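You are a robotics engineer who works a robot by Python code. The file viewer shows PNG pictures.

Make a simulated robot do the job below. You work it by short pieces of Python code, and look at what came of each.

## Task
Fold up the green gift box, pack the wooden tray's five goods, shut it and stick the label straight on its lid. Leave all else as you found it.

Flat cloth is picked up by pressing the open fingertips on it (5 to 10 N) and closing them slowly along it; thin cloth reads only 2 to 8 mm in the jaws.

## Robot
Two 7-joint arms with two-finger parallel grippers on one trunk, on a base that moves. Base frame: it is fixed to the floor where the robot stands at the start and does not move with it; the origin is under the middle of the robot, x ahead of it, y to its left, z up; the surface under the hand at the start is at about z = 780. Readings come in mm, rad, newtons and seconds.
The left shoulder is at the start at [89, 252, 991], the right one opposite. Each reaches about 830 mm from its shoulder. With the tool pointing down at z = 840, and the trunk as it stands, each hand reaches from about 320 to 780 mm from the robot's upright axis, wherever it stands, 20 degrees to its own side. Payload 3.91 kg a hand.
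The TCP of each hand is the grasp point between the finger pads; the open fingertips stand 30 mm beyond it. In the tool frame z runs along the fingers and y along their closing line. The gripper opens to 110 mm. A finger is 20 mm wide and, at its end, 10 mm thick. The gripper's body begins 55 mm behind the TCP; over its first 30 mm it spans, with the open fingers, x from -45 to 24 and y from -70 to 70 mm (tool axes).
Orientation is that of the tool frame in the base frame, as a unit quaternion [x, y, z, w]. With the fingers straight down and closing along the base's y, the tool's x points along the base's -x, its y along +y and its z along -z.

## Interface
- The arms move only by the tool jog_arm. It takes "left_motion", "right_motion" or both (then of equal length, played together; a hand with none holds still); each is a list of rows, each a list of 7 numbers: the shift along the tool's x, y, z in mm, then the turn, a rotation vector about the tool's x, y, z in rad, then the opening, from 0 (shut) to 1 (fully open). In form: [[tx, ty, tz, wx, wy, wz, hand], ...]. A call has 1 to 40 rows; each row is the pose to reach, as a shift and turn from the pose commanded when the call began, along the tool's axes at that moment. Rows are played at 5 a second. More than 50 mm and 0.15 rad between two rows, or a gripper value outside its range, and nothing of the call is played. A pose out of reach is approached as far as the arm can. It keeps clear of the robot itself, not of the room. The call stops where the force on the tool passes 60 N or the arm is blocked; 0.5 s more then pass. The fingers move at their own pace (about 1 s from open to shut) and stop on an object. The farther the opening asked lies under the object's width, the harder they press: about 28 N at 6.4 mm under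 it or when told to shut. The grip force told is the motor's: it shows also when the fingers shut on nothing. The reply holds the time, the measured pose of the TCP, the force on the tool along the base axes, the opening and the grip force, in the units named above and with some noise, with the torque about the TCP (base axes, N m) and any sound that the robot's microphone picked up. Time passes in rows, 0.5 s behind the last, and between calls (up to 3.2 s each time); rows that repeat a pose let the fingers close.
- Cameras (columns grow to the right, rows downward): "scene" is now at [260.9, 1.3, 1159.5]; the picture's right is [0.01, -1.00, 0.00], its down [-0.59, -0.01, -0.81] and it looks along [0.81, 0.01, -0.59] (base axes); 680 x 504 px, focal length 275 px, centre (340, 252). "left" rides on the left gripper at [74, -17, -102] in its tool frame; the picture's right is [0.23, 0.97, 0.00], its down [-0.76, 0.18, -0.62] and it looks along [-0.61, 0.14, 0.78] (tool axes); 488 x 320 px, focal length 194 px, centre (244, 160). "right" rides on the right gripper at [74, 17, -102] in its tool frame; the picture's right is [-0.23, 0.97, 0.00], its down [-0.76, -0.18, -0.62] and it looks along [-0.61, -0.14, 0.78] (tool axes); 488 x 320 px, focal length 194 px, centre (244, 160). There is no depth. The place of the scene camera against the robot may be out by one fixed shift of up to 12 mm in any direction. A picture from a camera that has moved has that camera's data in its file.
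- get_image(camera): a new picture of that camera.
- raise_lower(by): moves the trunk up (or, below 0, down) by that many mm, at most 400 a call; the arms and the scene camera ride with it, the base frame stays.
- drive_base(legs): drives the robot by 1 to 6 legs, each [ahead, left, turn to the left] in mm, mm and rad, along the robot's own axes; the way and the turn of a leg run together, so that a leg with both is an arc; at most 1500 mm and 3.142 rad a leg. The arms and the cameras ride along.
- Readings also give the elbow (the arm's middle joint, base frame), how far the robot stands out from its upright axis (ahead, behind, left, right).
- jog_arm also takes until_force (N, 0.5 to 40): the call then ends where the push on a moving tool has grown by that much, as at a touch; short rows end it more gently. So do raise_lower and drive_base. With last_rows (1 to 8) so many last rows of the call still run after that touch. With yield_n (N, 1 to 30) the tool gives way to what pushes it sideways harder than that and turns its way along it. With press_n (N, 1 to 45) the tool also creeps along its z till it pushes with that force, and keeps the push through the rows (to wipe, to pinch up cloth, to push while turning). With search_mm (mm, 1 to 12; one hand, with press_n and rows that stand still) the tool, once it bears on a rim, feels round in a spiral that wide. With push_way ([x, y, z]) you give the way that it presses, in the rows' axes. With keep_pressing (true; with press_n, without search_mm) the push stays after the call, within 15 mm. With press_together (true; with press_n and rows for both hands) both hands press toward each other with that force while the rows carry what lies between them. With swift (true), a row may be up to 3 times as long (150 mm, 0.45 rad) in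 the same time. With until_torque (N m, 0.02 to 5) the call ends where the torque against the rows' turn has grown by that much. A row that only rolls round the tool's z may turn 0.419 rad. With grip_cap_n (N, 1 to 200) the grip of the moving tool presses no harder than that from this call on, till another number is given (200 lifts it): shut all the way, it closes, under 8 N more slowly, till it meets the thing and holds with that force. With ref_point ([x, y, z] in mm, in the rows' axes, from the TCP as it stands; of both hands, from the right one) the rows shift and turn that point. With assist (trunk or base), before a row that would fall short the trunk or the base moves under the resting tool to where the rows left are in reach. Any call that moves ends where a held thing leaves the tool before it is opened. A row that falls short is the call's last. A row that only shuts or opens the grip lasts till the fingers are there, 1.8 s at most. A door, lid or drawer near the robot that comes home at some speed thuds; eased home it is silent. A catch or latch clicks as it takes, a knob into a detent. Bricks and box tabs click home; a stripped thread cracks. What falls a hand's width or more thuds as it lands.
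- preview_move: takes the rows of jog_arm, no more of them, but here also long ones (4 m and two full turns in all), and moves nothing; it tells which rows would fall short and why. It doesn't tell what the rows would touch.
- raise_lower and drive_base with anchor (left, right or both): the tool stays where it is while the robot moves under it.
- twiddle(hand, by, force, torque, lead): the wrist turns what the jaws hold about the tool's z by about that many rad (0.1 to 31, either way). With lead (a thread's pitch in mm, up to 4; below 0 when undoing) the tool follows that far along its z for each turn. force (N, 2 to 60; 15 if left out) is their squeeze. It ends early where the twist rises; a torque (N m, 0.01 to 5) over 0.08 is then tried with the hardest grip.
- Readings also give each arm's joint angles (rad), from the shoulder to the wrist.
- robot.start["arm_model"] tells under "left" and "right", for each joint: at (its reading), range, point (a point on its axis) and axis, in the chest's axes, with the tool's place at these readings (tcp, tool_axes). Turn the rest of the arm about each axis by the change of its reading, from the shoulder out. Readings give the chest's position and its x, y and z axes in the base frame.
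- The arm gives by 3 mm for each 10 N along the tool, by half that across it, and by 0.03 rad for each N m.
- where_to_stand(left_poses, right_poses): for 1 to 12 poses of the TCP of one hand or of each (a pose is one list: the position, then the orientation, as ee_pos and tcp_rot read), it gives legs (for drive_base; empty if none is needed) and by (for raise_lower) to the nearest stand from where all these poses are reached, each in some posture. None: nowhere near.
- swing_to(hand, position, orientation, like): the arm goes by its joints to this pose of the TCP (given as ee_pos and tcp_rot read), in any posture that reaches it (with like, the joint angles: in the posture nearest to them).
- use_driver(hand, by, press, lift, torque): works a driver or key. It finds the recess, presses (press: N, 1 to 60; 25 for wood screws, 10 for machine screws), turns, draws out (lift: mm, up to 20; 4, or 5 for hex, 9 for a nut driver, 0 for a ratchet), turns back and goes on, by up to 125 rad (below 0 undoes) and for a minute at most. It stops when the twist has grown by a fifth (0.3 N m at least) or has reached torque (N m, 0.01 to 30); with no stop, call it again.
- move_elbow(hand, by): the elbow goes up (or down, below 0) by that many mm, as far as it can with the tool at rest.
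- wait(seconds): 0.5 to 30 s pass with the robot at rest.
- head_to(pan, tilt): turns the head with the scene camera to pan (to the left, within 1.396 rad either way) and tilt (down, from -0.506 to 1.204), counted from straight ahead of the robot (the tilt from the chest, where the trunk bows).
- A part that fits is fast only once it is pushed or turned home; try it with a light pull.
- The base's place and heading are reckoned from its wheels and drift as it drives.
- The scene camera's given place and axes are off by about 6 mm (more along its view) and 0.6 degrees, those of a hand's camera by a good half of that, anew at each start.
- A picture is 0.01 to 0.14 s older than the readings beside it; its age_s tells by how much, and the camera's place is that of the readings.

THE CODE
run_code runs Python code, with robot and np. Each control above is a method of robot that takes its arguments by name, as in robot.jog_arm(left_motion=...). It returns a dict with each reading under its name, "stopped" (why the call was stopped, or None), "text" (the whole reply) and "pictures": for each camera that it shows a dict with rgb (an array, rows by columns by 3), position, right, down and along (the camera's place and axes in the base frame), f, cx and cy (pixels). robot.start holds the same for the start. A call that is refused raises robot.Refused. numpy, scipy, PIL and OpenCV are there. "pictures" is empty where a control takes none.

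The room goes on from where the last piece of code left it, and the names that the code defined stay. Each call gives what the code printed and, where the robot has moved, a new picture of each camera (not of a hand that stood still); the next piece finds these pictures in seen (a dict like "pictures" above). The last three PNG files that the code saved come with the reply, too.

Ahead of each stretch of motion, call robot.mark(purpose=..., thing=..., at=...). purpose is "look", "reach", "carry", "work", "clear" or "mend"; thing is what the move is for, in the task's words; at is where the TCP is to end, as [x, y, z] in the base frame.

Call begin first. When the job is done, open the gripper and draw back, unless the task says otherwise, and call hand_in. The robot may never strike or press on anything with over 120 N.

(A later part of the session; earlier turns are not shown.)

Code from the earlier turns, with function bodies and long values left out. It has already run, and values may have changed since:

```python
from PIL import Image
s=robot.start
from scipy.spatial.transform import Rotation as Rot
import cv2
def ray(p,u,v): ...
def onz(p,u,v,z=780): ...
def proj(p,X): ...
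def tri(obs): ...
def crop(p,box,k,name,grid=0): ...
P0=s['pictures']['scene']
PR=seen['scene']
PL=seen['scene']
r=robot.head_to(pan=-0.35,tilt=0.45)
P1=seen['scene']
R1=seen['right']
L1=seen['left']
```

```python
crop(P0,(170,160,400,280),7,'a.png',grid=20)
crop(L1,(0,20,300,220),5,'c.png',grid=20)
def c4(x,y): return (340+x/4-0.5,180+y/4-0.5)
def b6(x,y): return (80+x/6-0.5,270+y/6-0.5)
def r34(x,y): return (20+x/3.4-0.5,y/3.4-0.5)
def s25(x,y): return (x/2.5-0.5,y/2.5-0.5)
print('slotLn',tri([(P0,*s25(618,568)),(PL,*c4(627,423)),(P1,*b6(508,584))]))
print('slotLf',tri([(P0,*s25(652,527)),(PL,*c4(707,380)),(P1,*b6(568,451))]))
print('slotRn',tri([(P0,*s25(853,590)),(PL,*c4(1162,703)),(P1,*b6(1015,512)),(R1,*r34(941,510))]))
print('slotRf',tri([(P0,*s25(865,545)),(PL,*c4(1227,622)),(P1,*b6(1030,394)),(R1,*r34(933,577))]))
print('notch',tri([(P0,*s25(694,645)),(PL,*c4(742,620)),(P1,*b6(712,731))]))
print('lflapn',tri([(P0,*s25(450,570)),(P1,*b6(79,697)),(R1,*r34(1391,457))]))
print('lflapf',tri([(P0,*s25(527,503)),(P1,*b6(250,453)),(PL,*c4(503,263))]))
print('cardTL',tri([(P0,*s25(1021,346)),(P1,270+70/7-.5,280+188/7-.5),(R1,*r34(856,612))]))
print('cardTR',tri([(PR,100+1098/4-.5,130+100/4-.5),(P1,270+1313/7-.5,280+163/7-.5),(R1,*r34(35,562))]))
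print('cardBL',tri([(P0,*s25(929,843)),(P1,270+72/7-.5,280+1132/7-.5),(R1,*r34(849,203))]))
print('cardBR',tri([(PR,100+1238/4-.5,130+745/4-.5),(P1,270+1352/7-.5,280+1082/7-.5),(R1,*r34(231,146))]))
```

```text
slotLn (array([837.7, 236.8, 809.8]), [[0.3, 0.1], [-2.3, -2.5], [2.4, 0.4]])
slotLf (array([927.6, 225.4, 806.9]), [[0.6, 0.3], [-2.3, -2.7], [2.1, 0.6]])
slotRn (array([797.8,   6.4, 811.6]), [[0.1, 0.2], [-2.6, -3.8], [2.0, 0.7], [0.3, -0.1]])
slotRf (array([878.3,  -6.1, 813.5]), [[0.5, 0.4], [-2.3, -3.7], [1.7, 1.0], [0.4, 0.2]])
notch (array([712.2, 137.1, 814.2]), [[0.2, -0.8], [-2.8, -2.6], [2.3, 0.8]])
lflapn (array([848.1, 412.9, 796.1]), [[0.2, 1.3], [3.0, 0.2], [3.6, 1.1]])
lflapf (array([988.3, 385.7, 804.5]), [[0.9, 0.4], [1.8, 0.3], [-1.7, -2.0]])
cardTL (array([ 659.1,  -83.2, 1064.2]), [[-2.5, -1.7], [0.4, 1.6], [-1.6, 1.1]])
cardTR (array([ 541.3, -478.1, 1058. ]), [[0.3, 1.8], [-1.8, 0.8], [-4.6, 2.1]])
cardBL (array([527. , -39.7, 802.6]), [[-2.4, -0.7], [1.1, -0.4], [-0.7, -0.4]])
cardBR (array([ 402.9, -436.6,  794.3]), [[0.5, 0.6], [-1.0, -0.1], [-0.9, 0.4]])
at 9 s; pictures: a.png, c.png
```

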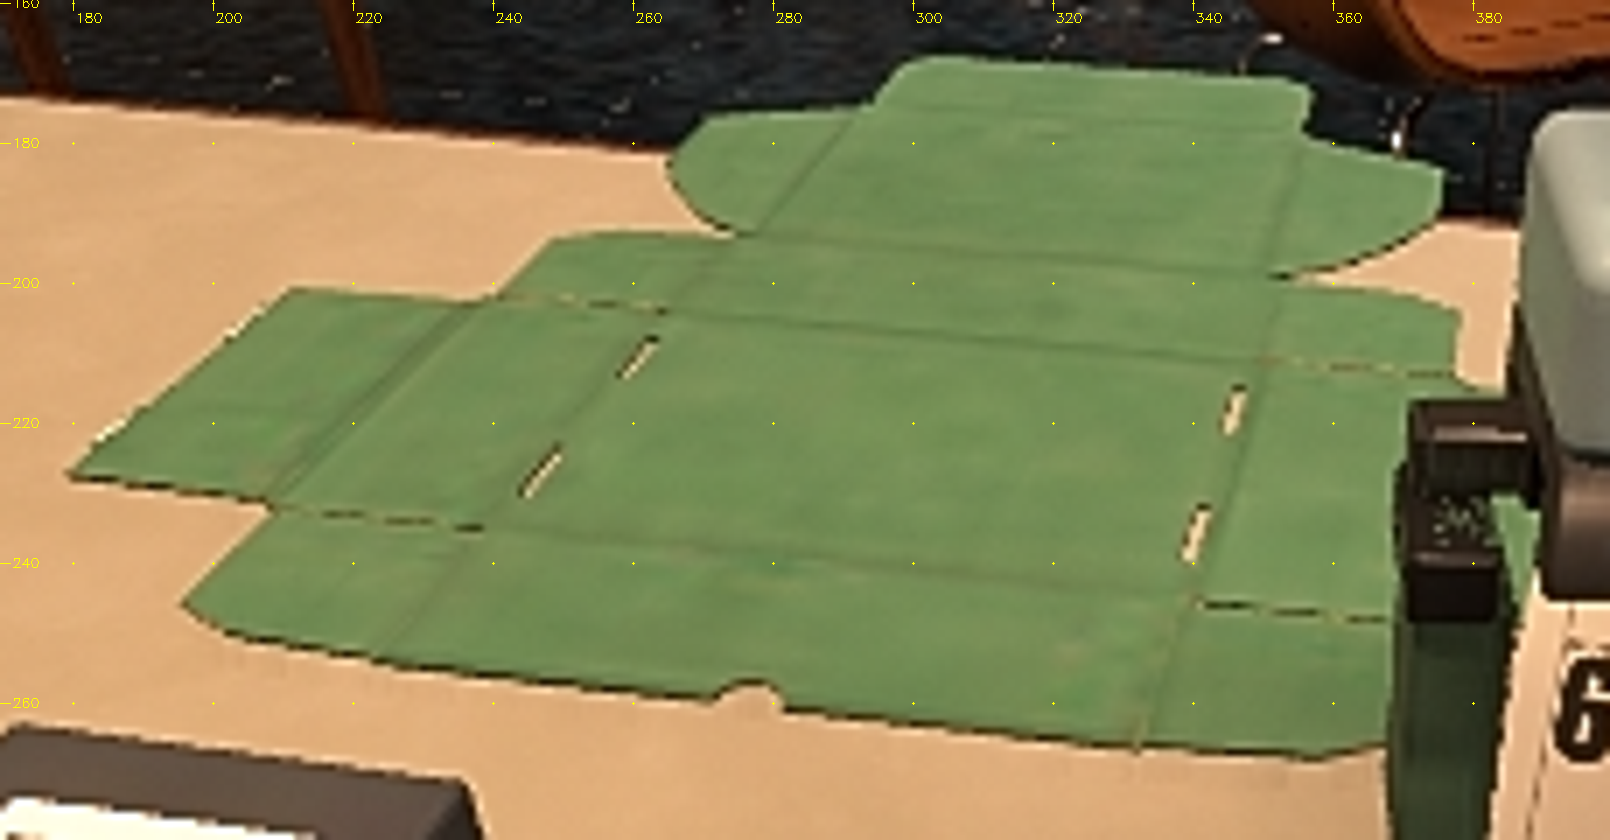

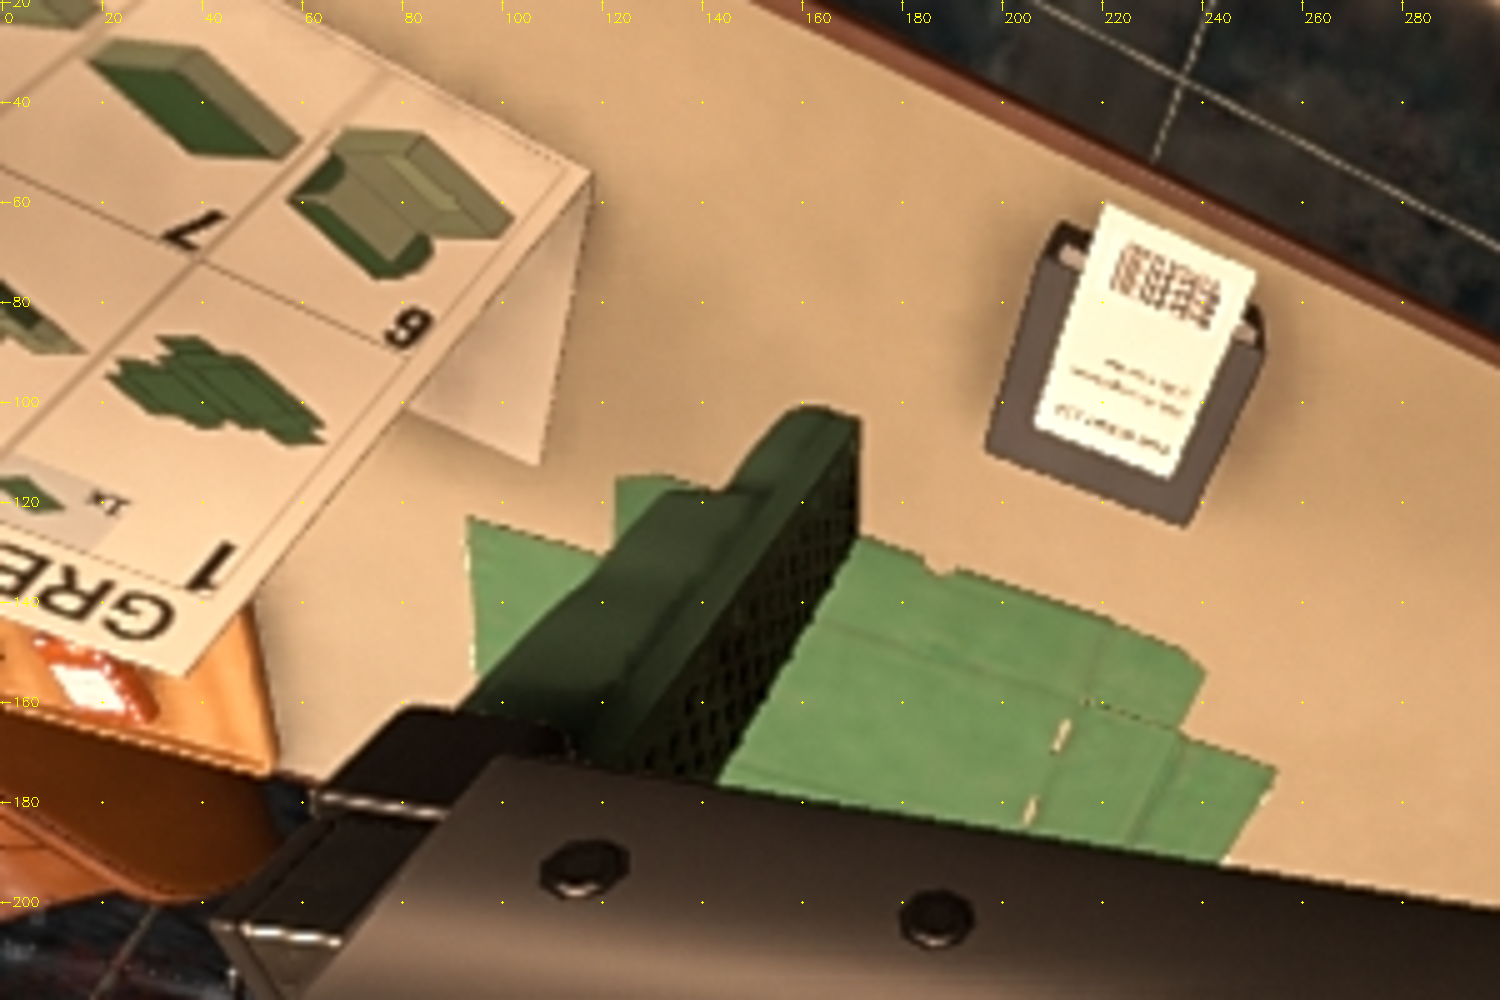

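```python
R0=s['pictures']['right'];L0=s['pictures']['left']
# straightness of table edge in P0
g=P0['rgb'].astype(float).mean(2)
pts=[]
for u in range(5,678,12):
    v0=340+(478-340)*u/680
    vs=np.arange(int(v0)-22,int(v0)+8)
    col=cv2.GaussianBlur(g,(0,0),1.0)[vs,u]
    d=-np.gradient(col); i=np.argmax(d)
    if 0<i<len(d)-1:
        pts.append((u,vs[i]+0.5*(d[i-1]-d[i+1])/(d[i-1]-2*d[i]+d[i+1])))
pts=np.array(pts); c=np.polyfit(pts[:,0],pts[:,1],1)
print(np.round(pts[:,1]-np.polyval(c,pts[:,0]),1))
sift=cv2.SIFT_create(4000,contrastThreshold=0.02)
def feats(p):
    im=cv2.resize(cv2.cvtColor(p['rgb'],cv2.COLOR_RGB2GRAY),None,fx=2,fy=2,interpolation=cv2.INTER_CUBIC)
    k,d=sift.detectAndCompute(im,None)
    return np.array([x.pt for x in k])/2-0.25,d
def match(a,b,thr=7):
    ka,da=feats(a);kb,db=feats(b)
    m=cv2.BFMatcher().knnMatch(da,db,k=2)
    out=[]
    for x,y in m:
        if x.distance<0.75*y.distance:
            X,res=tri([(a,*ka[x.queryIdx]),(b,*kb[x.trainIdx])])
            out.append((ka[x.queryIdx],kb[x.trainIdx],X,np.abs(res).max()))
    return out
M={}
for na,nb in [('P0','PR'),('P0','PL'),('P0','P1'),('PR','P1'),('PL','P1'),('R1','P1'),('R0','P0'),('R1','P0'),('L1','P0'),('L0','P0'),('L1','P1'),('R0','R1'),('L0','L1'),('L1','R1')]:
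    M[na,nb]=match(globals()[na],globals()[nb]); print(na,nb,len(M[na,nb]),sum(m[3]<5 for m in M[na,nb]))
```

```text
[-0.  -0.   0.1  0.   0.1 -0.   0.  -0.   0.  -0.   0.  -0.  -0.   0.1  0.1  0.1 -0.1 -0.   0.1  0.  -0.  -0.1 -0.  -0.   0.  -0.  -0.  -0.1 -0.1  0.  -0.
  0.  -0.1 -0.   0.   0.  -0.  -0.1 -0.  -0.   0.   0.   0.1 -0.  -0.   0.1  0.   0.1 -0.  -0.   0.1  0.   0.1 -0.1 -0.  -0.   0. ]
P0 PR 130 51
P0 PL 113 19
P0 P1 144 41
PR P1 115 30
PL P1 104 11
R1 P1 250 172
R0 P0 111 46
R1 P0 165 23
L1 P0 129 12
L0 P0 110 9
L1 P1 76 17
R0 R1 253 194
L0 L1 192 143
L1 R1 77 32
at 9 s; pictures: none, as the robot has not moved
```

```python
from scipy.optimize import least_squares
PICS=dict(P0=P0,PR=PR,PL=PL,P1=P1,R0=R0,R1=R1,L0=L0,L1=L1)
CAMOF=lambda n:{'P':0,'R':1,'L':2}[n[0]]
def corr(p,x):
    Rm=np.stack([p['right'],p['down'],p['along']],1).astype(float)
    U,_,Vt=np.linalg.svd(Rm);Rm=U@Vt
    R2=Rm@Rot.from_rotvec(x[:3]).as_matrix()
    q=dict(p);q['right'],q['down'],q['along']=R2.T
    q['position']=np.array(p['position'])+Rm@x[3:6]
    return q
pairs=[]
for (na,nb),ms in M.items():
    for a,b,X,e in ms:
        pa,pb=PICS[na],PICS[nb]
        da=(X-pa['position'])@pa['along'];db=(X-pb['position'])@pb['along']
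        if e<6 and da>250 and db>250 and X[2]>-100 and not(X[0]<620 and X[2]>960) and np.linalg.norm(a-b)>5: pairs.append((na,a,nb,b))
        elif e<6 and (da<-1500 or da>3000) and np.linalg.norm(a-b)>5: pairs.append((na,a,nb,b))
print(len(pairs))
man=[[('P0',s25(618,568)),('PL',c4(627,423)),('P1',b6(508,584)),('L1',(1062/5-.5,20+736/5-.5))],
[('P0',s25(652,527)),('PL',c4(707,380)),('P1',b6(568,451)),('L1',(1031/5-.5,20+810/5-.5))],
[('P0',s25(853,590)),('PL',c4(1162,703)),('P1',b6(1015,512)),('R1',r34(941,510))],
[('P0',s25(865,545)),('PL',c4(1227,622)),('P1',b6(1030,394)),('R1',r34(933,577))],
[('P0',s25(694,645)),('PL',c4(742,620)),('P1',b6(712,731)),('L1',(940/5-.5,20+576/5-.5))],
[('P0',s25(450,570)),('P1',b6(79,697)),('R1',r34(1391,457)),('L1',(1277/5-.5,20+769/5-.5))],
[('P0',s25(1021,346)),('P1',(270+70/7-.5,280+188/7-.5)),('R1',r34(856,612)),('L1',(187/5-.5,20+676/5-.5))],
[('PR',(100+1098/4-.5,130+100/4-.5)),('P1',(270+1313/7-.5,280+163/7-.5)),('R1',r34(35,562))],
[('P0',s25(929,843)),('P1',(270+72/7-.5,280+1132/7-.5)),('R1',r34(849,203)),('L1',(592/5-.5,20+172/5-.5)),('PR',(100+200/4-.5,130+1186/4-.5)),('R0',(1151/4-.5,60+160/4-.5))],
[('P0',s25(283,833)),('PL',c4(139,589)),('L1',(1257/5-.5,20+272/5-.5))],
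[('P0',s25(416,855)),('PL',c4(281,730)),('L1',(1105/5-.5,20+203/5-.5))],
[('P0',s25(541,697)),('PL',c4(500,597)),('L1',(1034/5-.5,20+426/5-.5)),('R1',r34(1258,221))],
]
from collections import defaultdict
grp=defaultdict(list)
for na,a,nb,b in pairs: grp[na,nb].append(np.r_[a,b])
def rays(p,uv):
    d=p['along']+np.outer((uv[:,0]-p['cx'])/p['f'],p['right'])+np.outer((uv[:,1]-p['cy'])/p['f'],p['down'])
    return d/np.linalg.norm(d,axis=1)[:,None]
def tri_res(obs):
    A=np.zeros((3,3));b=np.zeros(3)
    for p,u,v in obs:
        o,d=ray(p,u,v);Mx=np.eye(3)-np.outer(d,d);A+=Mx;b+=Mx@o
    X=np.linalg.solve(A,b)
    return X,np.concatenate([proj(p,X)-[u,v] for p,u,v in obs])
def resid(x,verbose=False):
    C={n:corr(p,x[6*CAMOF(n):6*CAMOF(n)+6]) for n,p in PICS.items()}
    out=[]
    for (na,nb),L in grp.items():
        L=np.array(L);da=rays(C[na],L[:,:2]);db=rays(C[nb],L[:,2:]);t=C[nb]['position']-C[na]['position'];t/=np.linalg.norm(t)
        n1=np.cross(t,da);n2=np.cross(t,db)
        e=np.einsum('ij,ij->i',n1,db)/np.sqrt((n1**2).sum(1)+(n2**2).sum(1))*250
        out.append(e*min(1,np.sqrt(30/len(e))))
        if verbose: print(na,nb,len(e),np.round(np.median(e),2),np.round(np.median(abs(e)),2))
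    for m in man:
        X,e=tri_res([(C[n],*uv) for n,uv in m]);out.append(e*1.5)
        if verbose: print(X,e)
    sig=np.array([.007]*3+[4,4,6]+([.004]*3+[2.5]*3)*2)
    out.append(x/sig*0.5)
    return np.concatenate(out)
sol=least_squares(resid,np.zeros(18),loss='soft_l1',f_scale=0.7,x_scale=np.array(([.01]*3+[5]*3)*3))
CAL=sol.x.copy()
for i in range(3): print(np.degrees(CAL[6*i:6*i+3]).round(2).tolist(),CAL[6*i+3:6*i+6])
_=resid(CAL,True)
```

```text
402
[-0.34, 0.36, -0.11] [-0.6  3.3 16.9]
[0.05, 0.27, 0.05] [-8.9  4.4  5.8]
[-0.12, 0.15, -0.29] [-8.6  0.4 -1.3]
P0 PR 32 -0.06 0.11
P0 PL 15 -0.07 0.17
P0 P1 33 0.0 0.11
PR P1 23 -0.06 0.11
PL P1 11 0.19 0.31
R1 P1 110 -0.06 0.16
R0 P0 8 0.11 1.36
R1 P0 22 0.09 0.18
L1 P0 12 -0.08 0.46
L0 P0 9 -0.3 0.48
L1 P1 18 -0.18 0.18
R0 R1 20 -0.43 0.51
L0 L1 60 0.09 0.29
L1 R1 29 -0.02 0.21
[858.5 238.1 786.5] [ 0.1 -0.1  0.1  0.  -0.2  0.3  0.   0.1]
[943.  224.2 787.1] [ 0.2  0.   0.2 -0.2 -0.2  0.7 -0.   0.3]
[822.7   3.4 785.3] [-0.   0.3  0.5  0.1  0.2 -0.   0.3  0.1]
[906.9  -9.8 786.4] [ 0.4  0.4  0.2 -0.2 -0.   0.   0.4  0.1]
[740.6 139.6 783.3] [ 0.2 -0.6 -0.5  0.6 -0.3  0.1 -0.1  0.1]
[855.  405.7 784.8] [-0.1 -0.2  0.9  0.2  0.3 -0.   0.2  0.2]
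[ 679.6  -90.2 1045.4] [-0.1 -0.3 -0.3  0.7 -0.5  0.3 -0.2  0.3]
[ 549.8 -489.8 1046. ] [ 0.3  0.  -0.3  0.1 -0.2  0.3]
[536.5 -45.6 786.7] [-0.1 -0.   0.4  0.1 -0.2  0.1  0.  -0.3 -0.3  0.3  0.6  0.6]
[487.8 290.1 856. ] [-0.1 -0.2 -0.   0.2 -0.   0. ]
[474.9 215.2 856.5] [ 0.3  0.1 -0.3 -0.4 -0.1 -0. ]
[587.9 195.8 857.6] [ 0.1  0.6 -0.1 -0.3 -0.2  0.   0.2  0.1]
at 9 s; pictures: none, as the robot has not moved
```

```python
def cal(p,cam):
    i={'scene':0,'right':1,'left':2}[cam]; return corr(p,CAL[6*i:6*i+6])
C={n:corr(p,CAL[6*CAMOF(n):6*CAMOF(n)+6]) for n,p in PICS.items()}
def ortho(p,O,ex,ey,w,h,k):
    # image: right = ex, down = ey ; k px per mm
    U,V=np.meshgrid(np.arange(int(w*k))/k,np.arange(int(h*k))/k)
    X=np.array(O,float)+U[...,None]*np.array(ex,float)+V[...,None]*np.array(ey,float)
    uv=proj(p,X.reshape(-1,3)).reshape(X.shape[0],X.shape[1],2).astype(np.float32)
    z=((X-p['position'])@p['along'])
    uv[z<0]=-100
    return cv2.remap(p['rgb'],uv[...,0],uv[...,1],cv2.INTER_CUBIC)
def topview(p,x0,x1,y0,y1,z,k,step=100):
    a=ortho(p,[x1,y1,z],[0,-1,0],[-1,0,0],y1-y0,x1-x0,k).copy()
    for x in range(-(-x0//step)*step,x1+1,step):
        v=int((x1-x)*k);cv2.putText(a,str(x),(2,v+4),0,0.45,(255,255,0),1)
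        for y in range(-(-y0//step)*step,y1+1,step):
            u=int((y1-y)*k);cv2.drawMarker(a,(u,v),(255,255,0),cv2.MARKER_CROSS,7,1)
    for y in range(-(-y0//step)*step,y1+1,step):
        cv2.putText(a,str(y),(int((y1-y)*k)-12,12),0,0.45,(255,255,0),1)
    return a
Image.fromarray(topview(C['P1'],300,1400,-700,1000,783,1)).save('a.png')
Image.fromarray(topview(C['P0'],680,1400,-200,500,783,2,50)).save('b.png')
Image.fromarray(topview(C['P1'],-200,2800,-2000,2200,0,0.4,500)).save('c.png')
```

```text
at 9 s; pictures: a.png, b.png, c.png
```

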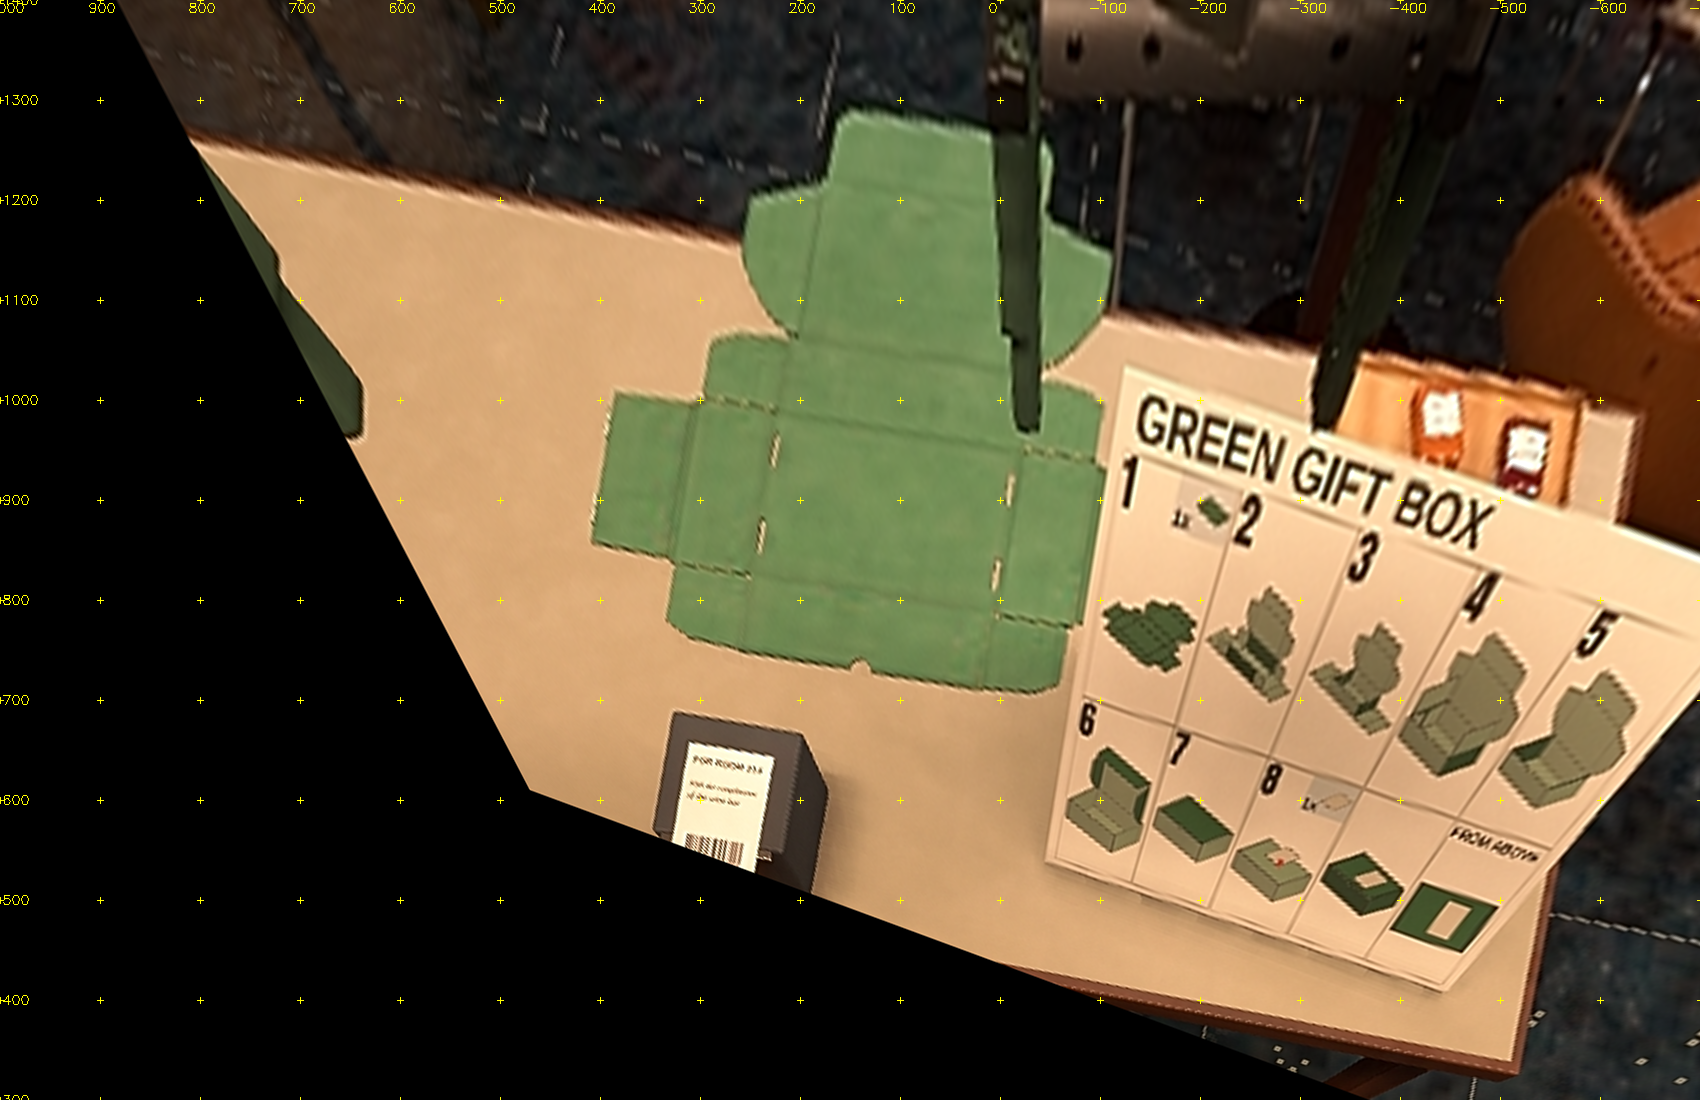

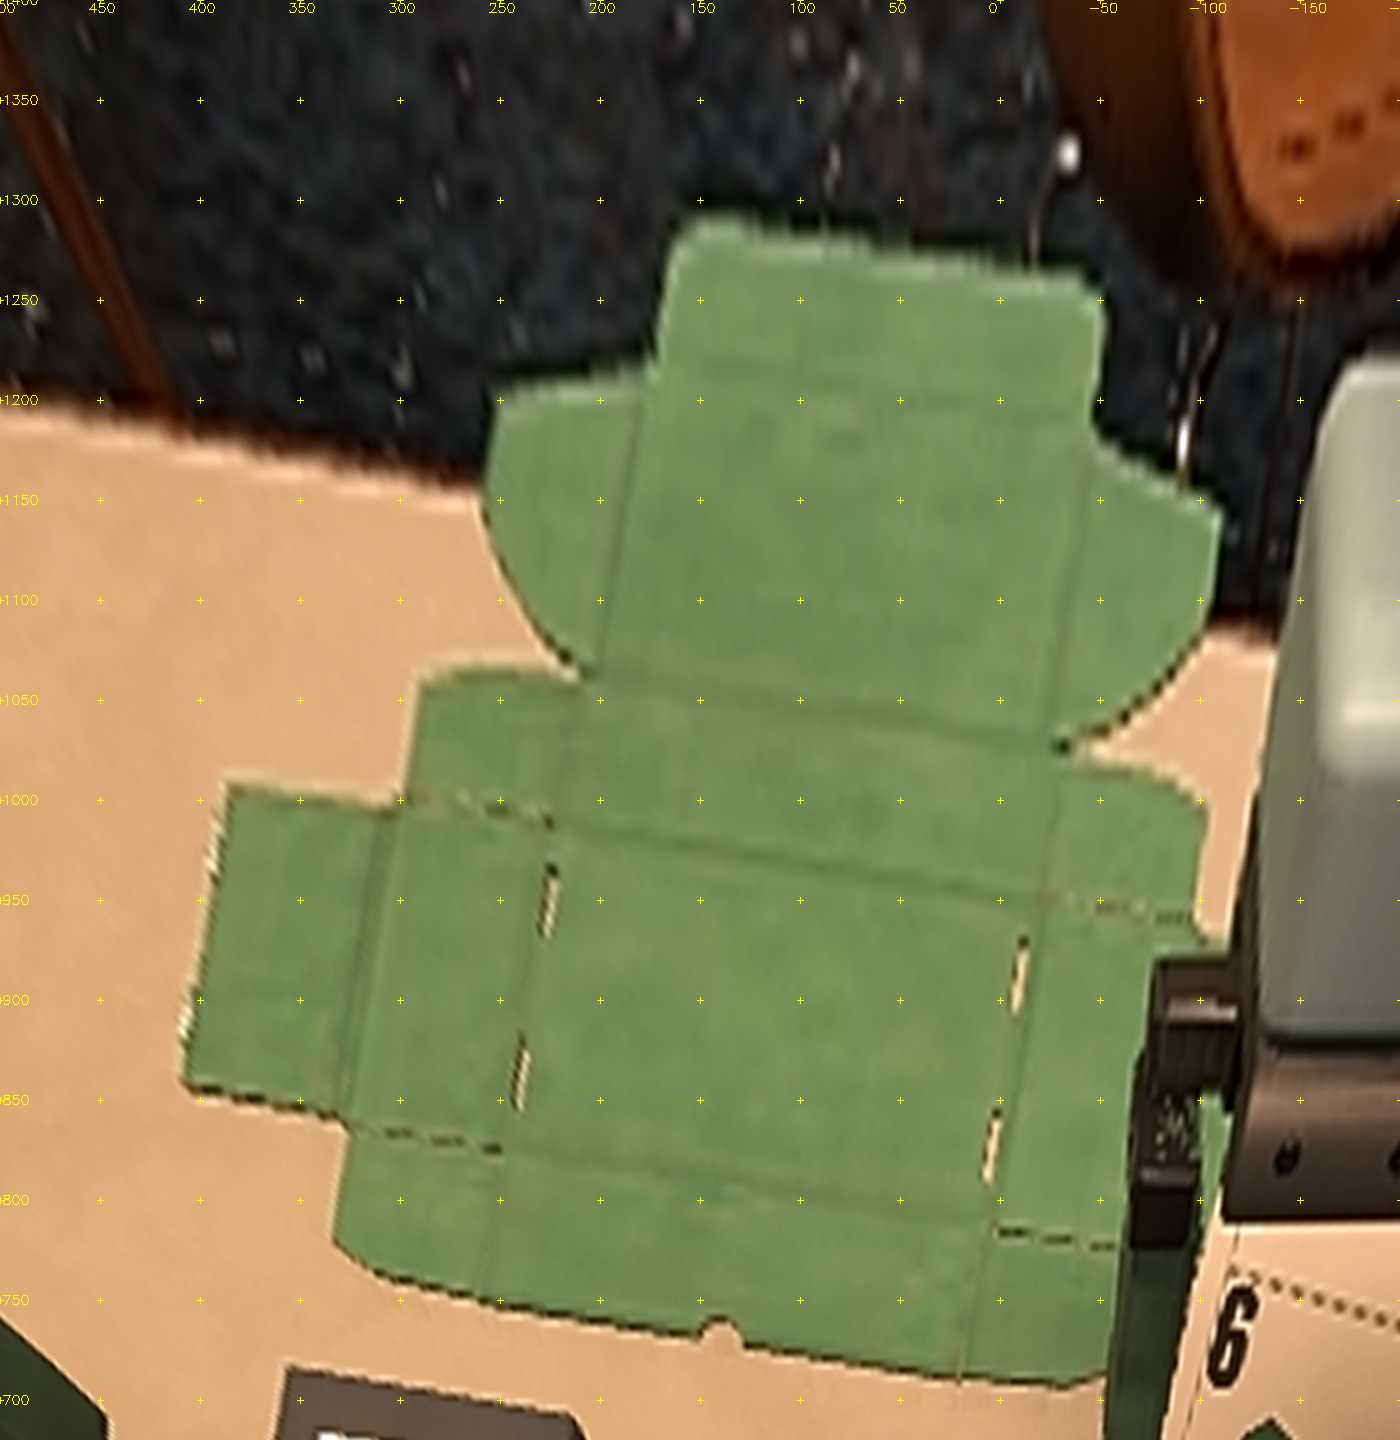

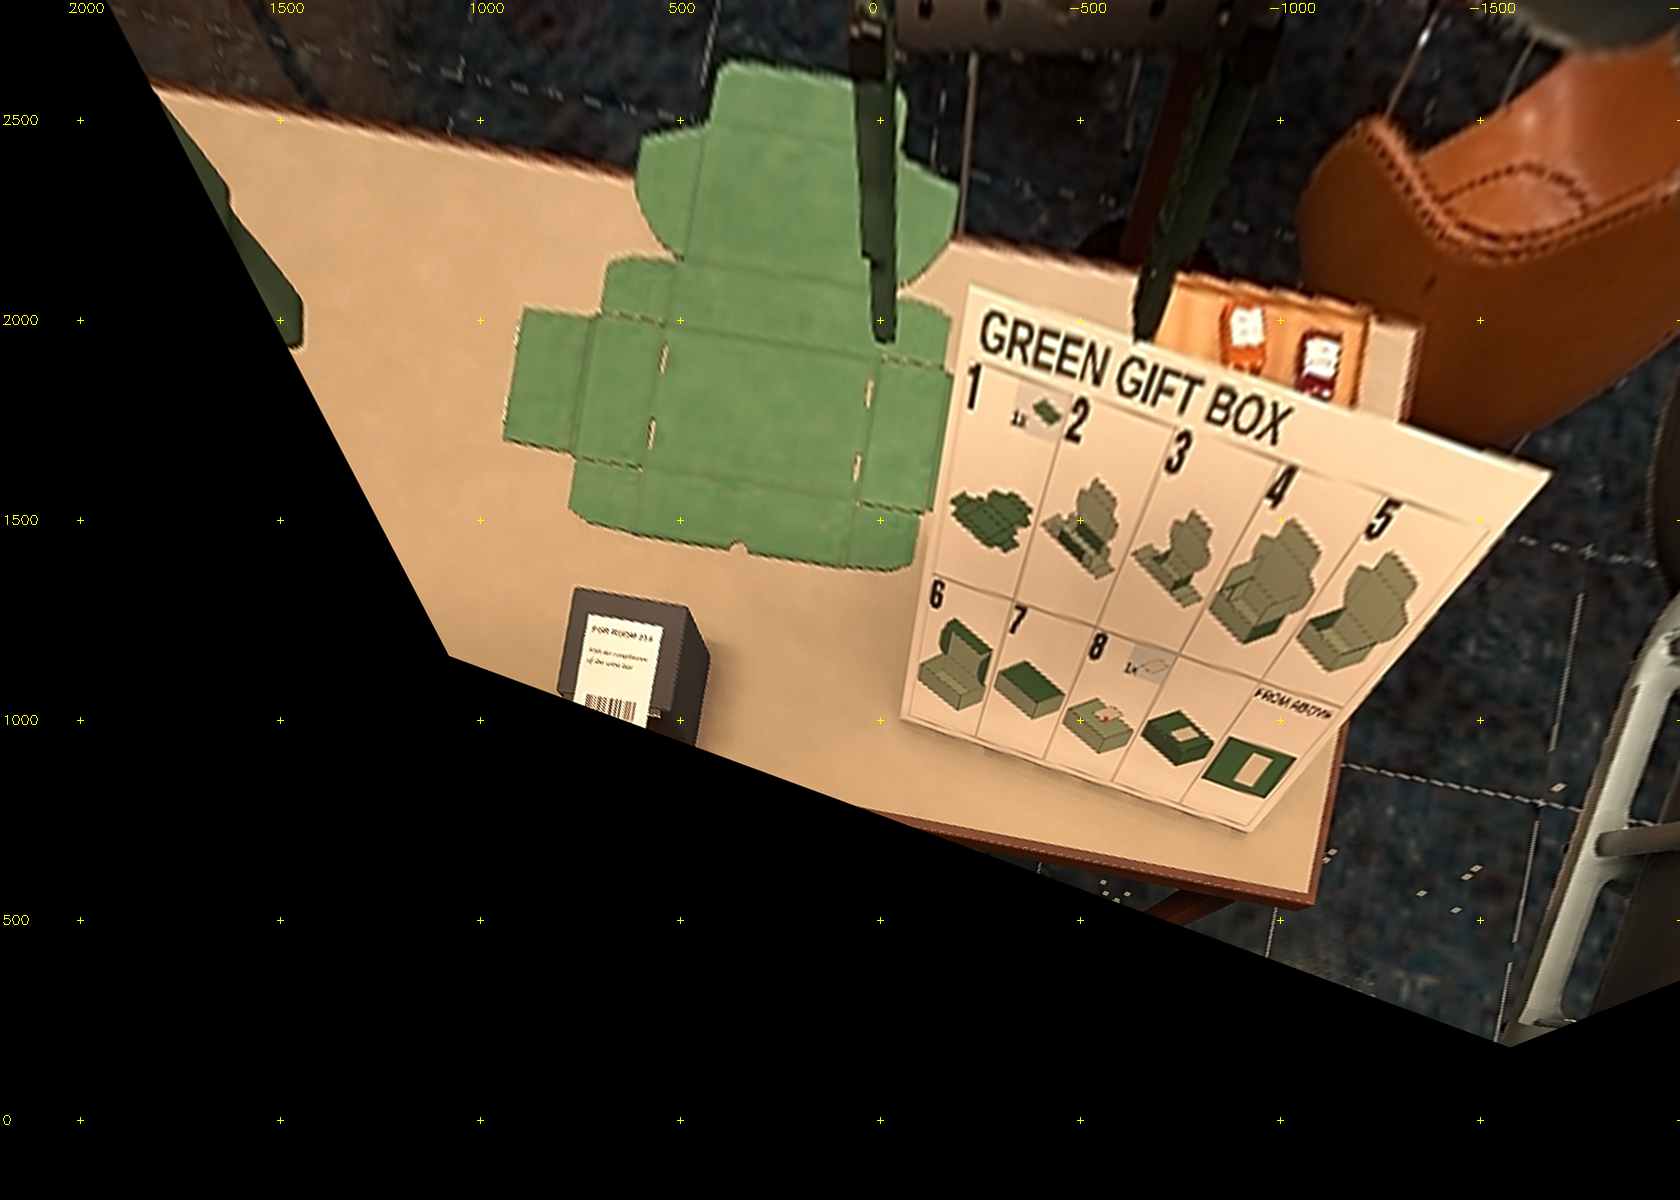

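```python
crop(P1,(0,120,680,504),2.5,'a.png',grid=40)
crop(PL,(0,100,340,400),4,'b.png',grid=40)
crop(L1,(300,100,488,320),5,'c.png',grid=40)
```

```text
at 9 s; pictures: a.png, b.png, c.png
```

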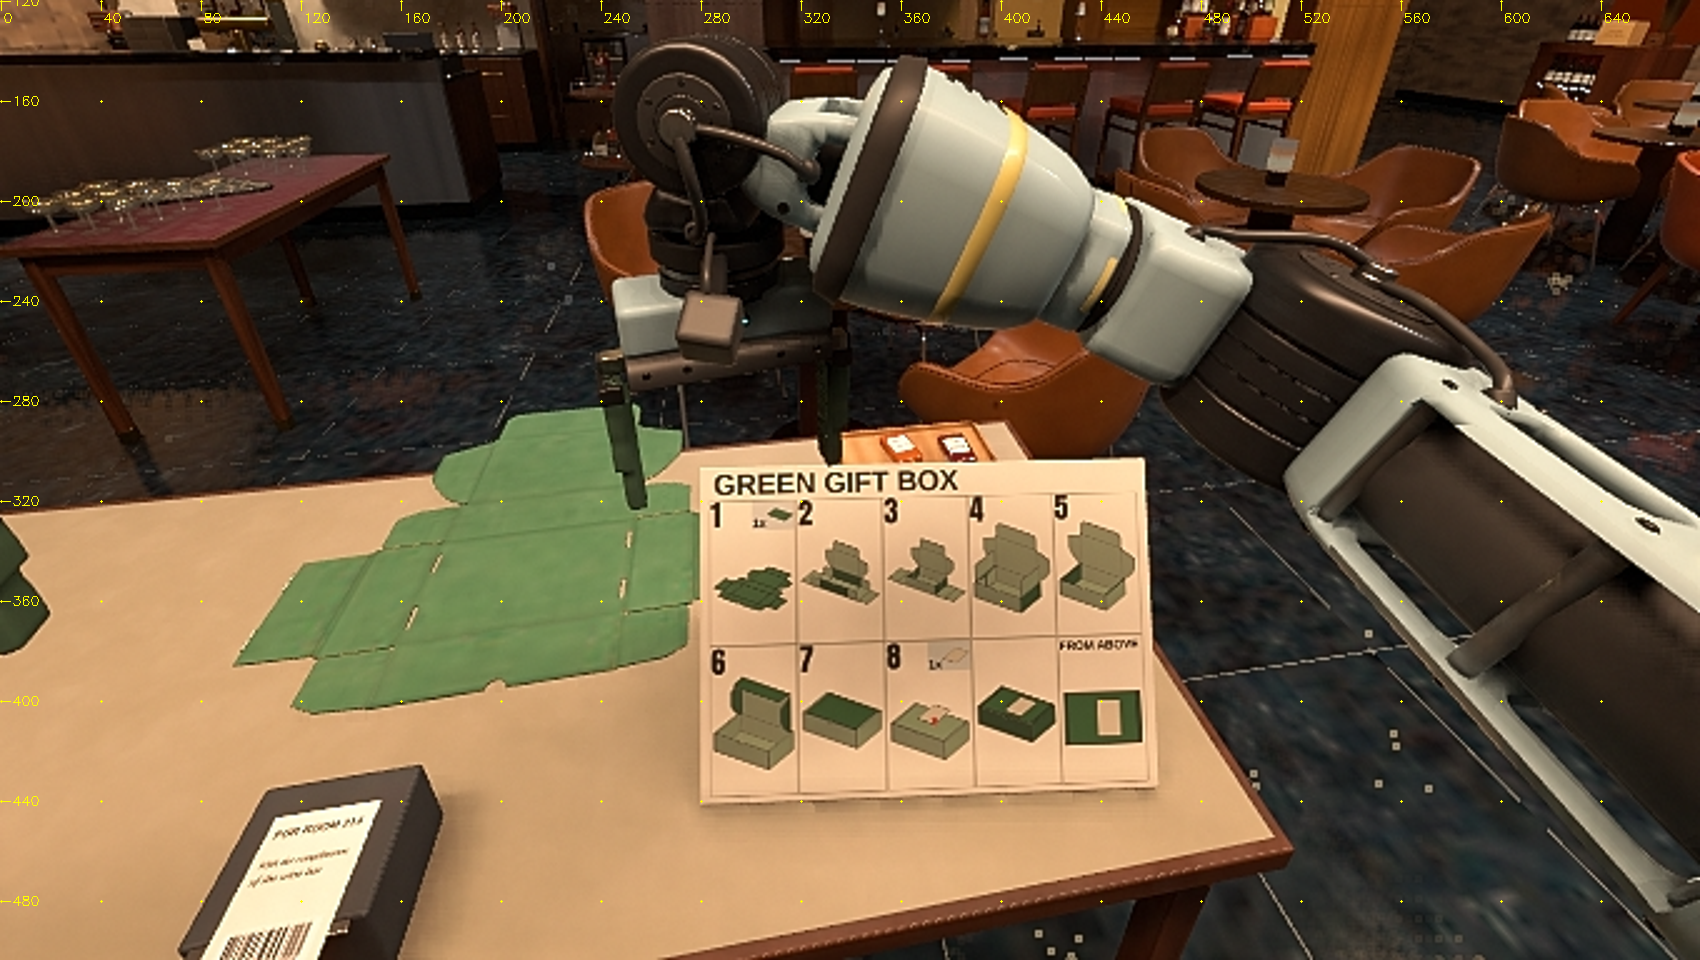

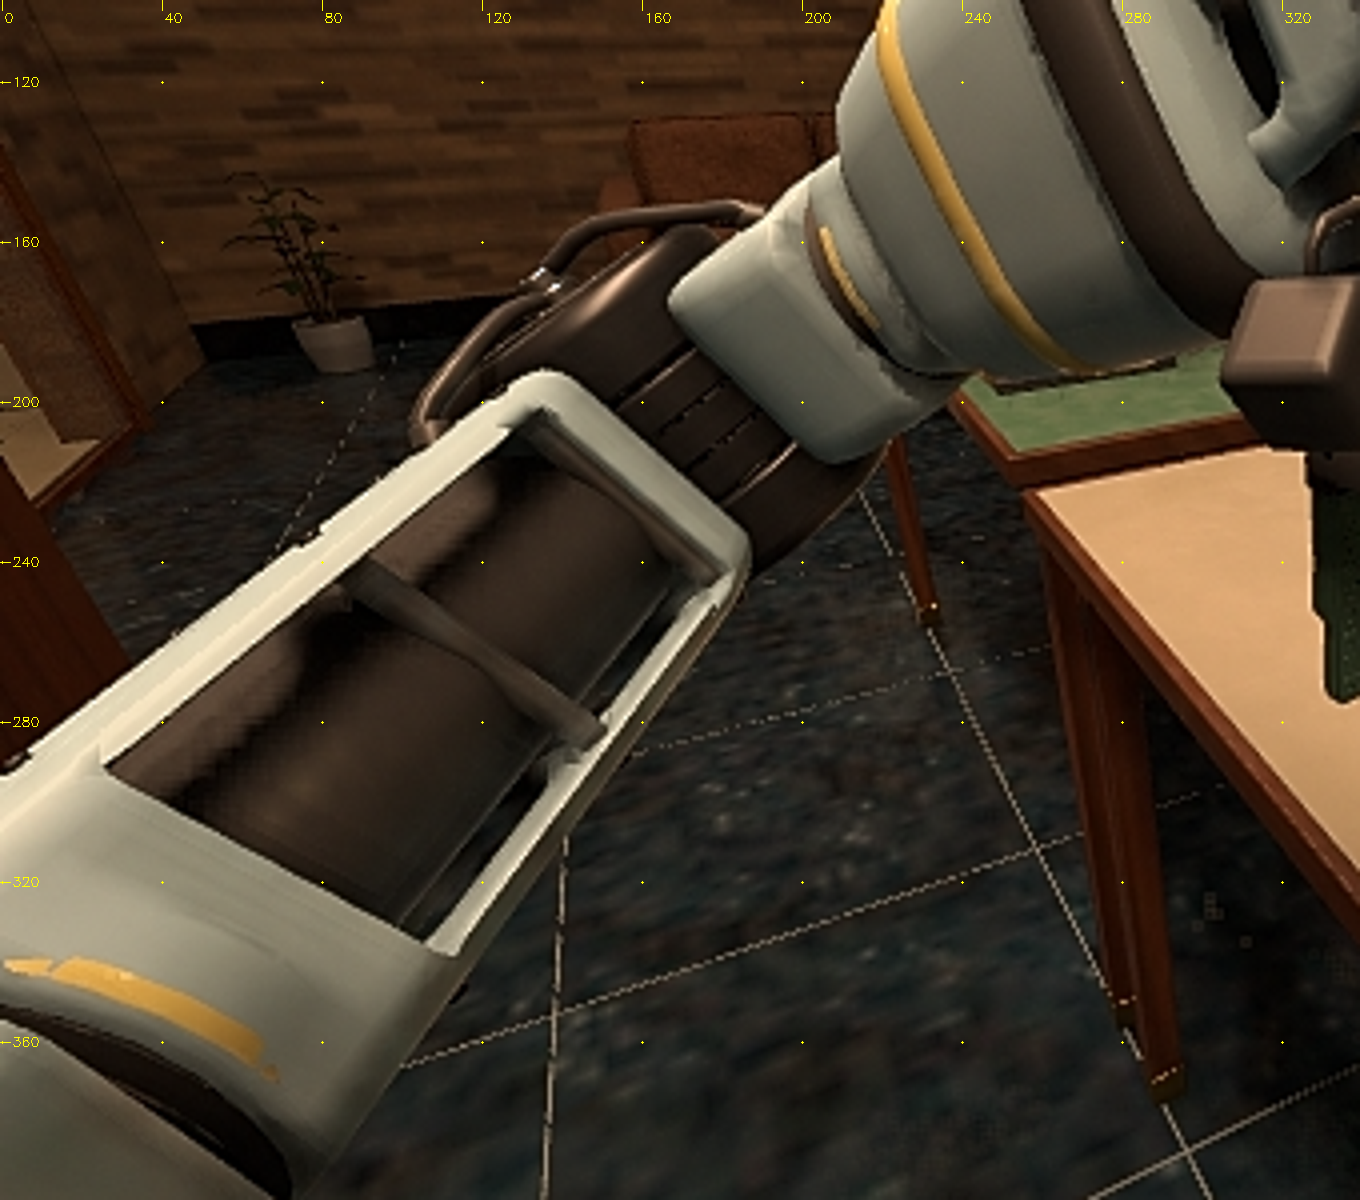

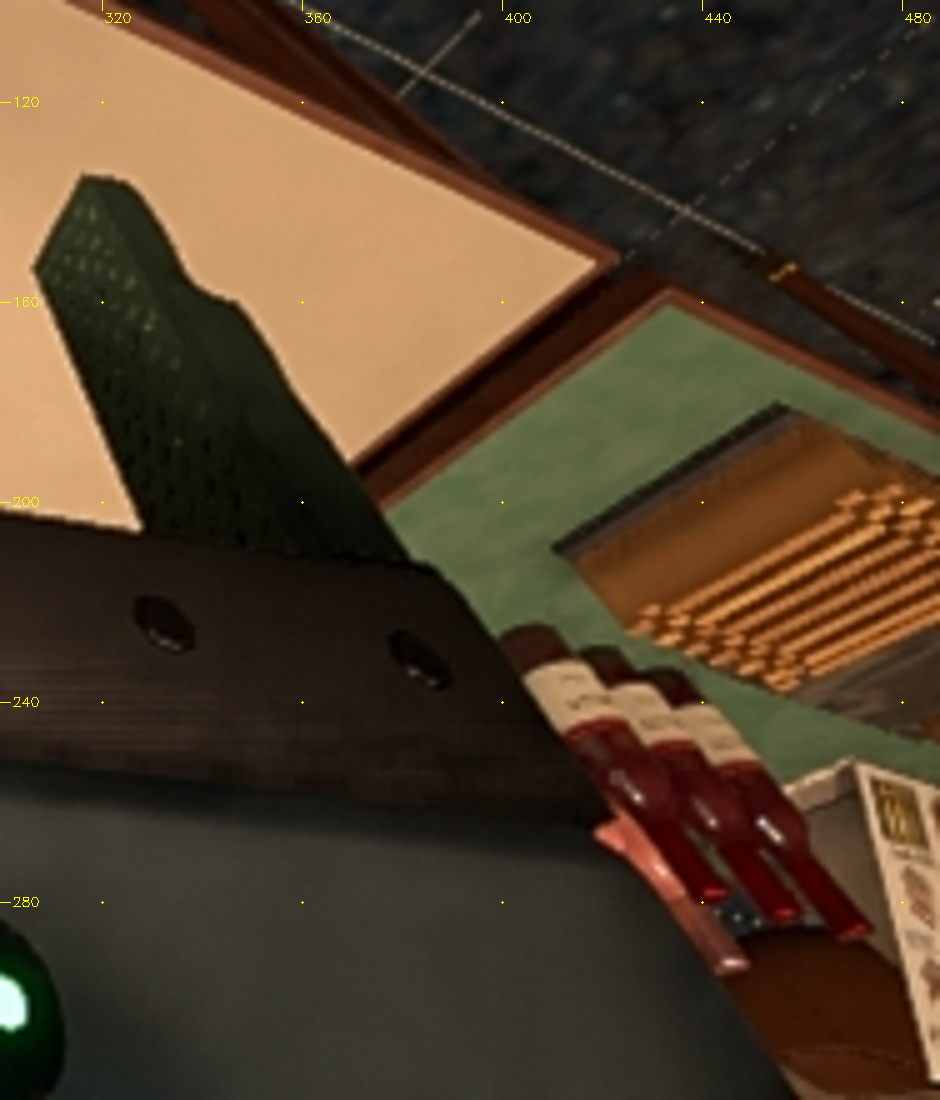

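```python
for n,(u,v,z) in dict(chairL=(360,272,620),chairBack=(420,275,800),chairR=(458,272,700),tablebase=(322,297,0),chair2leg=(274,298,0),purpleleg=(113,289,0),purpleleg2=(50,296,0)).items(): print(n,onz(C['P1'],u,v,z))
for n,(u,v,z) in dict(gleg=(232,255,0),tleg=(291,374,0),cornerL=(255,222,780),gcorner=(251,215,800),wood=(32,266,0),pot=(85,192,0)).items(): print(n,onz(C['PL'],u,v,z))
dn=[0,1,0,0]
for nm,kw in dict(tray=dict(right_poses=[[950,-420,810]+dn]),trayL=dict(left_poses=[[950,-420,810]+dn]),base=dict(left_poses=[[890,200,810]+dn],right_poses=[[880,50,810]+dn]),lid=dict(left_poses=[[1200,120,810]+dn]),lid2=dict(left_poses=[[1050,120,810]+dn])).items():
    try:
        w=robot.where_to_stand(**kw); print(nm,w['text'])
    except Exception as e: print(nm,'ERR',e)
```

```text
chairL [1423.1 -645.2  620. ]
chairBack [1026.1 -758.4  800. ]
chairR [ 1119.9 -1080.5   700. ]
tablebase [2097.8 -601.     0. ]
chair2leg [2228.8 -197.     0. ]
purpleleg [2881.9 1184.4    0. ]
purpleleg2 [2940.3 1670.     0. ]
gleg [ 906.9 2223.7    0. ]
tleg [647.6 901.    0. ]
cornerL [616.3 970.6 780. ]
gcorner [615.5 993.6 800. ]
wood [-353.4 3089.8    0. ]
pot [  75.  5356.1    0. ]
tray legs: [[375.0, 0.0, 0.0], [0.0, 0.0, 0.262]]
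by: -100.0
trayL legs: [[600.0, -750.0, 0.0]]
by: 0.0
base legs: [[375.0, 75.0, 0.0]]
by: -100.0
lid legs: [[1200.0, -375.0, 0.0], [0.0, 0.0, -0.262]]
by: -500.0
lid2 legs: [[375.0, -75.0, 0.0], [0.0, 0.0, -0.524]]
by: -100.0
at 9 s; pictures: scene
```

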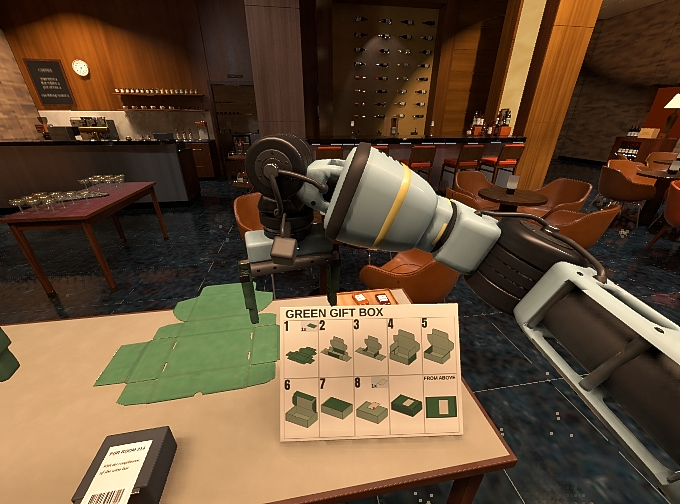

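```python
TH=np.radians(-11.04); TO=np.array([325.,-520,0])
def TF():
    return np.array([np.cos(TH),np.sin(TH),0]),np.array([-np.sin(TH),np.cos(TH),0])
def T2W(A,B,z=0):
    a,b=TF(); return TO+A*a+B*b+np.array([0,0,z])
def W2T(X):
    a,b=TF(); X=np.asarray(X,float)-TO; return np.array([X@a,X@b,X[2]])
print('bottles',[W2T(onz(C['L1'],u,v,800)) for u,v in [(405,232),(420,234),(433,238),(470,254)]])
def leg_to(cur,tgt):
    dth=tgt[2]-cur[2]; d=np.array(tgt[:2])-cur[:2]
    ang=-(cur[2]+dth/2); c,s_=np.cos(ang),np.sin(ang)
    k=1/np.sinc(dth/2/np.pi)
    return [float(k*(c*d[0]-s_*d[1])),float(k*(s_*d[0]+c*d[1])),float(dth)]
S1=T2W(-140,1060)
leg=leg_to(np.array(r['robot x, y, heading']),[S1[0],S1[1],TH]);print(S1,leg)
robot.mark(purpose="reach",thing="green gift box",at=list(T2W(300,1330,1140)))
r=robot.drive_base(legs=[leg]);print(r['stopped'],r['robot x, y, heading'])
r=robot.raise_lower(by=-110);print(r['stopped'])
r=robot.head_to(pan=-0.1,tilt=0.9);print(r['text'])
```

```text
bottles [array([ 374.1, 1872.5,  800. ]), array([ 355.1, 1958.7,  800. ]), array([ 352.8, 2056.3,  800. ]), array([ 378.3, 2419.3,  800. ])]
[390.6 547.2   0. ] [338.1428486953821, 580.1525576257219, -0.19268434942017396]
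None [393.3, 560.9, -0.181]
None
clock: 18.0
left_ee_pos: [876.3, 744.8, 1131.1]
left_tcp_rot: [0.09, 0.996, 0.001, -0.002]
left_ft_force: [-0.7, -0.3, -0.4]
left_torque: [0.03, 0.02, 0.01]
left_grip_width: 110.1
left_grasp_force: 0.0
left_joint angles: [2.267, 0.909, -1.22, 1.895, 1.887, -2.011, 1.082]
left_elbow: [762.6, 997.0, 1183.2]
right_ee_pos: [860.1, 383.0, 1090.8]
right_tcp_rot: [0.09, 0.996, 0.001, 0.002]
right_ft_force: [-0.3, 0.7, 0.0]
right_torque: [-0.02, 0.02, -0.03]
right_grip_width: 110.0
right_grasp_force: 0.0
right_joint angles: [2.093, 0.375, -1.14, 1.648, -1.501, 2.007, -1.847]
right_elbow: [711.2, 148.0, 1148.1]
trunk travel left (down, up): [-389.0, 126.0]
robot x, y, heading: [393.4, 561.1, -0.181]
stands out: [535.0, 295.0, 572.0, 423.0]
chest position: [443.2, 551.0, 1134.2]
chest axes: [[0.8697, -0.1596, -0.467], [0.1805, 0.9836, 0.0], [0.4593, -0.0843, 0.8842]]
head pan, tilt: [-0.099, 0.901]
at 18 s; pictures: scene, right, left
```

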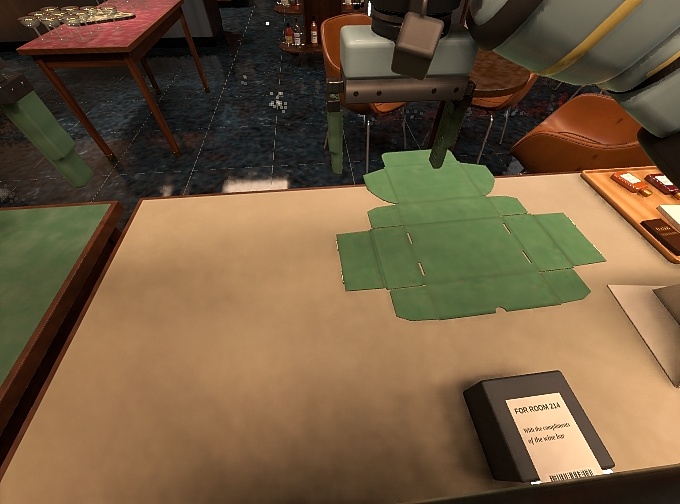

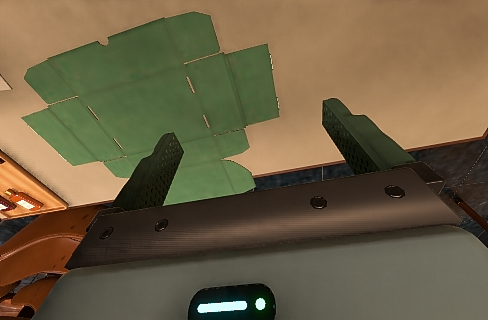

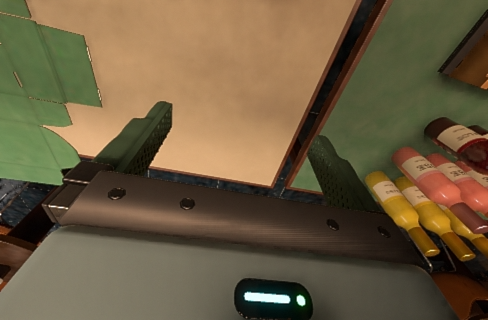

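```python
P2,R2,L2=seen['scene'],seen['right'],seen['left']
def tview(p,A0,A1,B0,B1,z,k,step=50):
    a_,b_=TF()
    a=ortho(p,T2W(A1,B1,z),-b_,-a_,B1-B0,A1-A0,k).copy()
    for x in range(-(-A0//step)*step,A1+1,step):
        v=int((A1-x)*k);cv2.putText(a,str(x),(2,v+4),0,0.45,(255,255,0),1)
        for y in range(-(-B0//step)*step,B1+1,step):
            u=int((B1-y)*k);cv2.drawMarker(a,(u,v),(255,255,0),cv2.MARKER_CROSS,7,1)
    for y in range(-(-B0//step)*step,B1+1,step):
        cv2.putText(a,str(y),(int((B1-y)*k)-12,12),0,0.45,(255,255,0),1)
    return a
Image.fromarray(tview(cal(P2,'scene'),230,860,400,1080,782,2)).save('a.png')
Image.fromarray(tview(cal(R2,'right'),230,860,400,1080,782,2)).save('b.png')
Image.fromarray(tview(cal(P2,'scene'),-50,860,0,1600,780,1,100)).save('c.png')
```

```text
at 18 s; pictures: a.png, b.png, c.png
```

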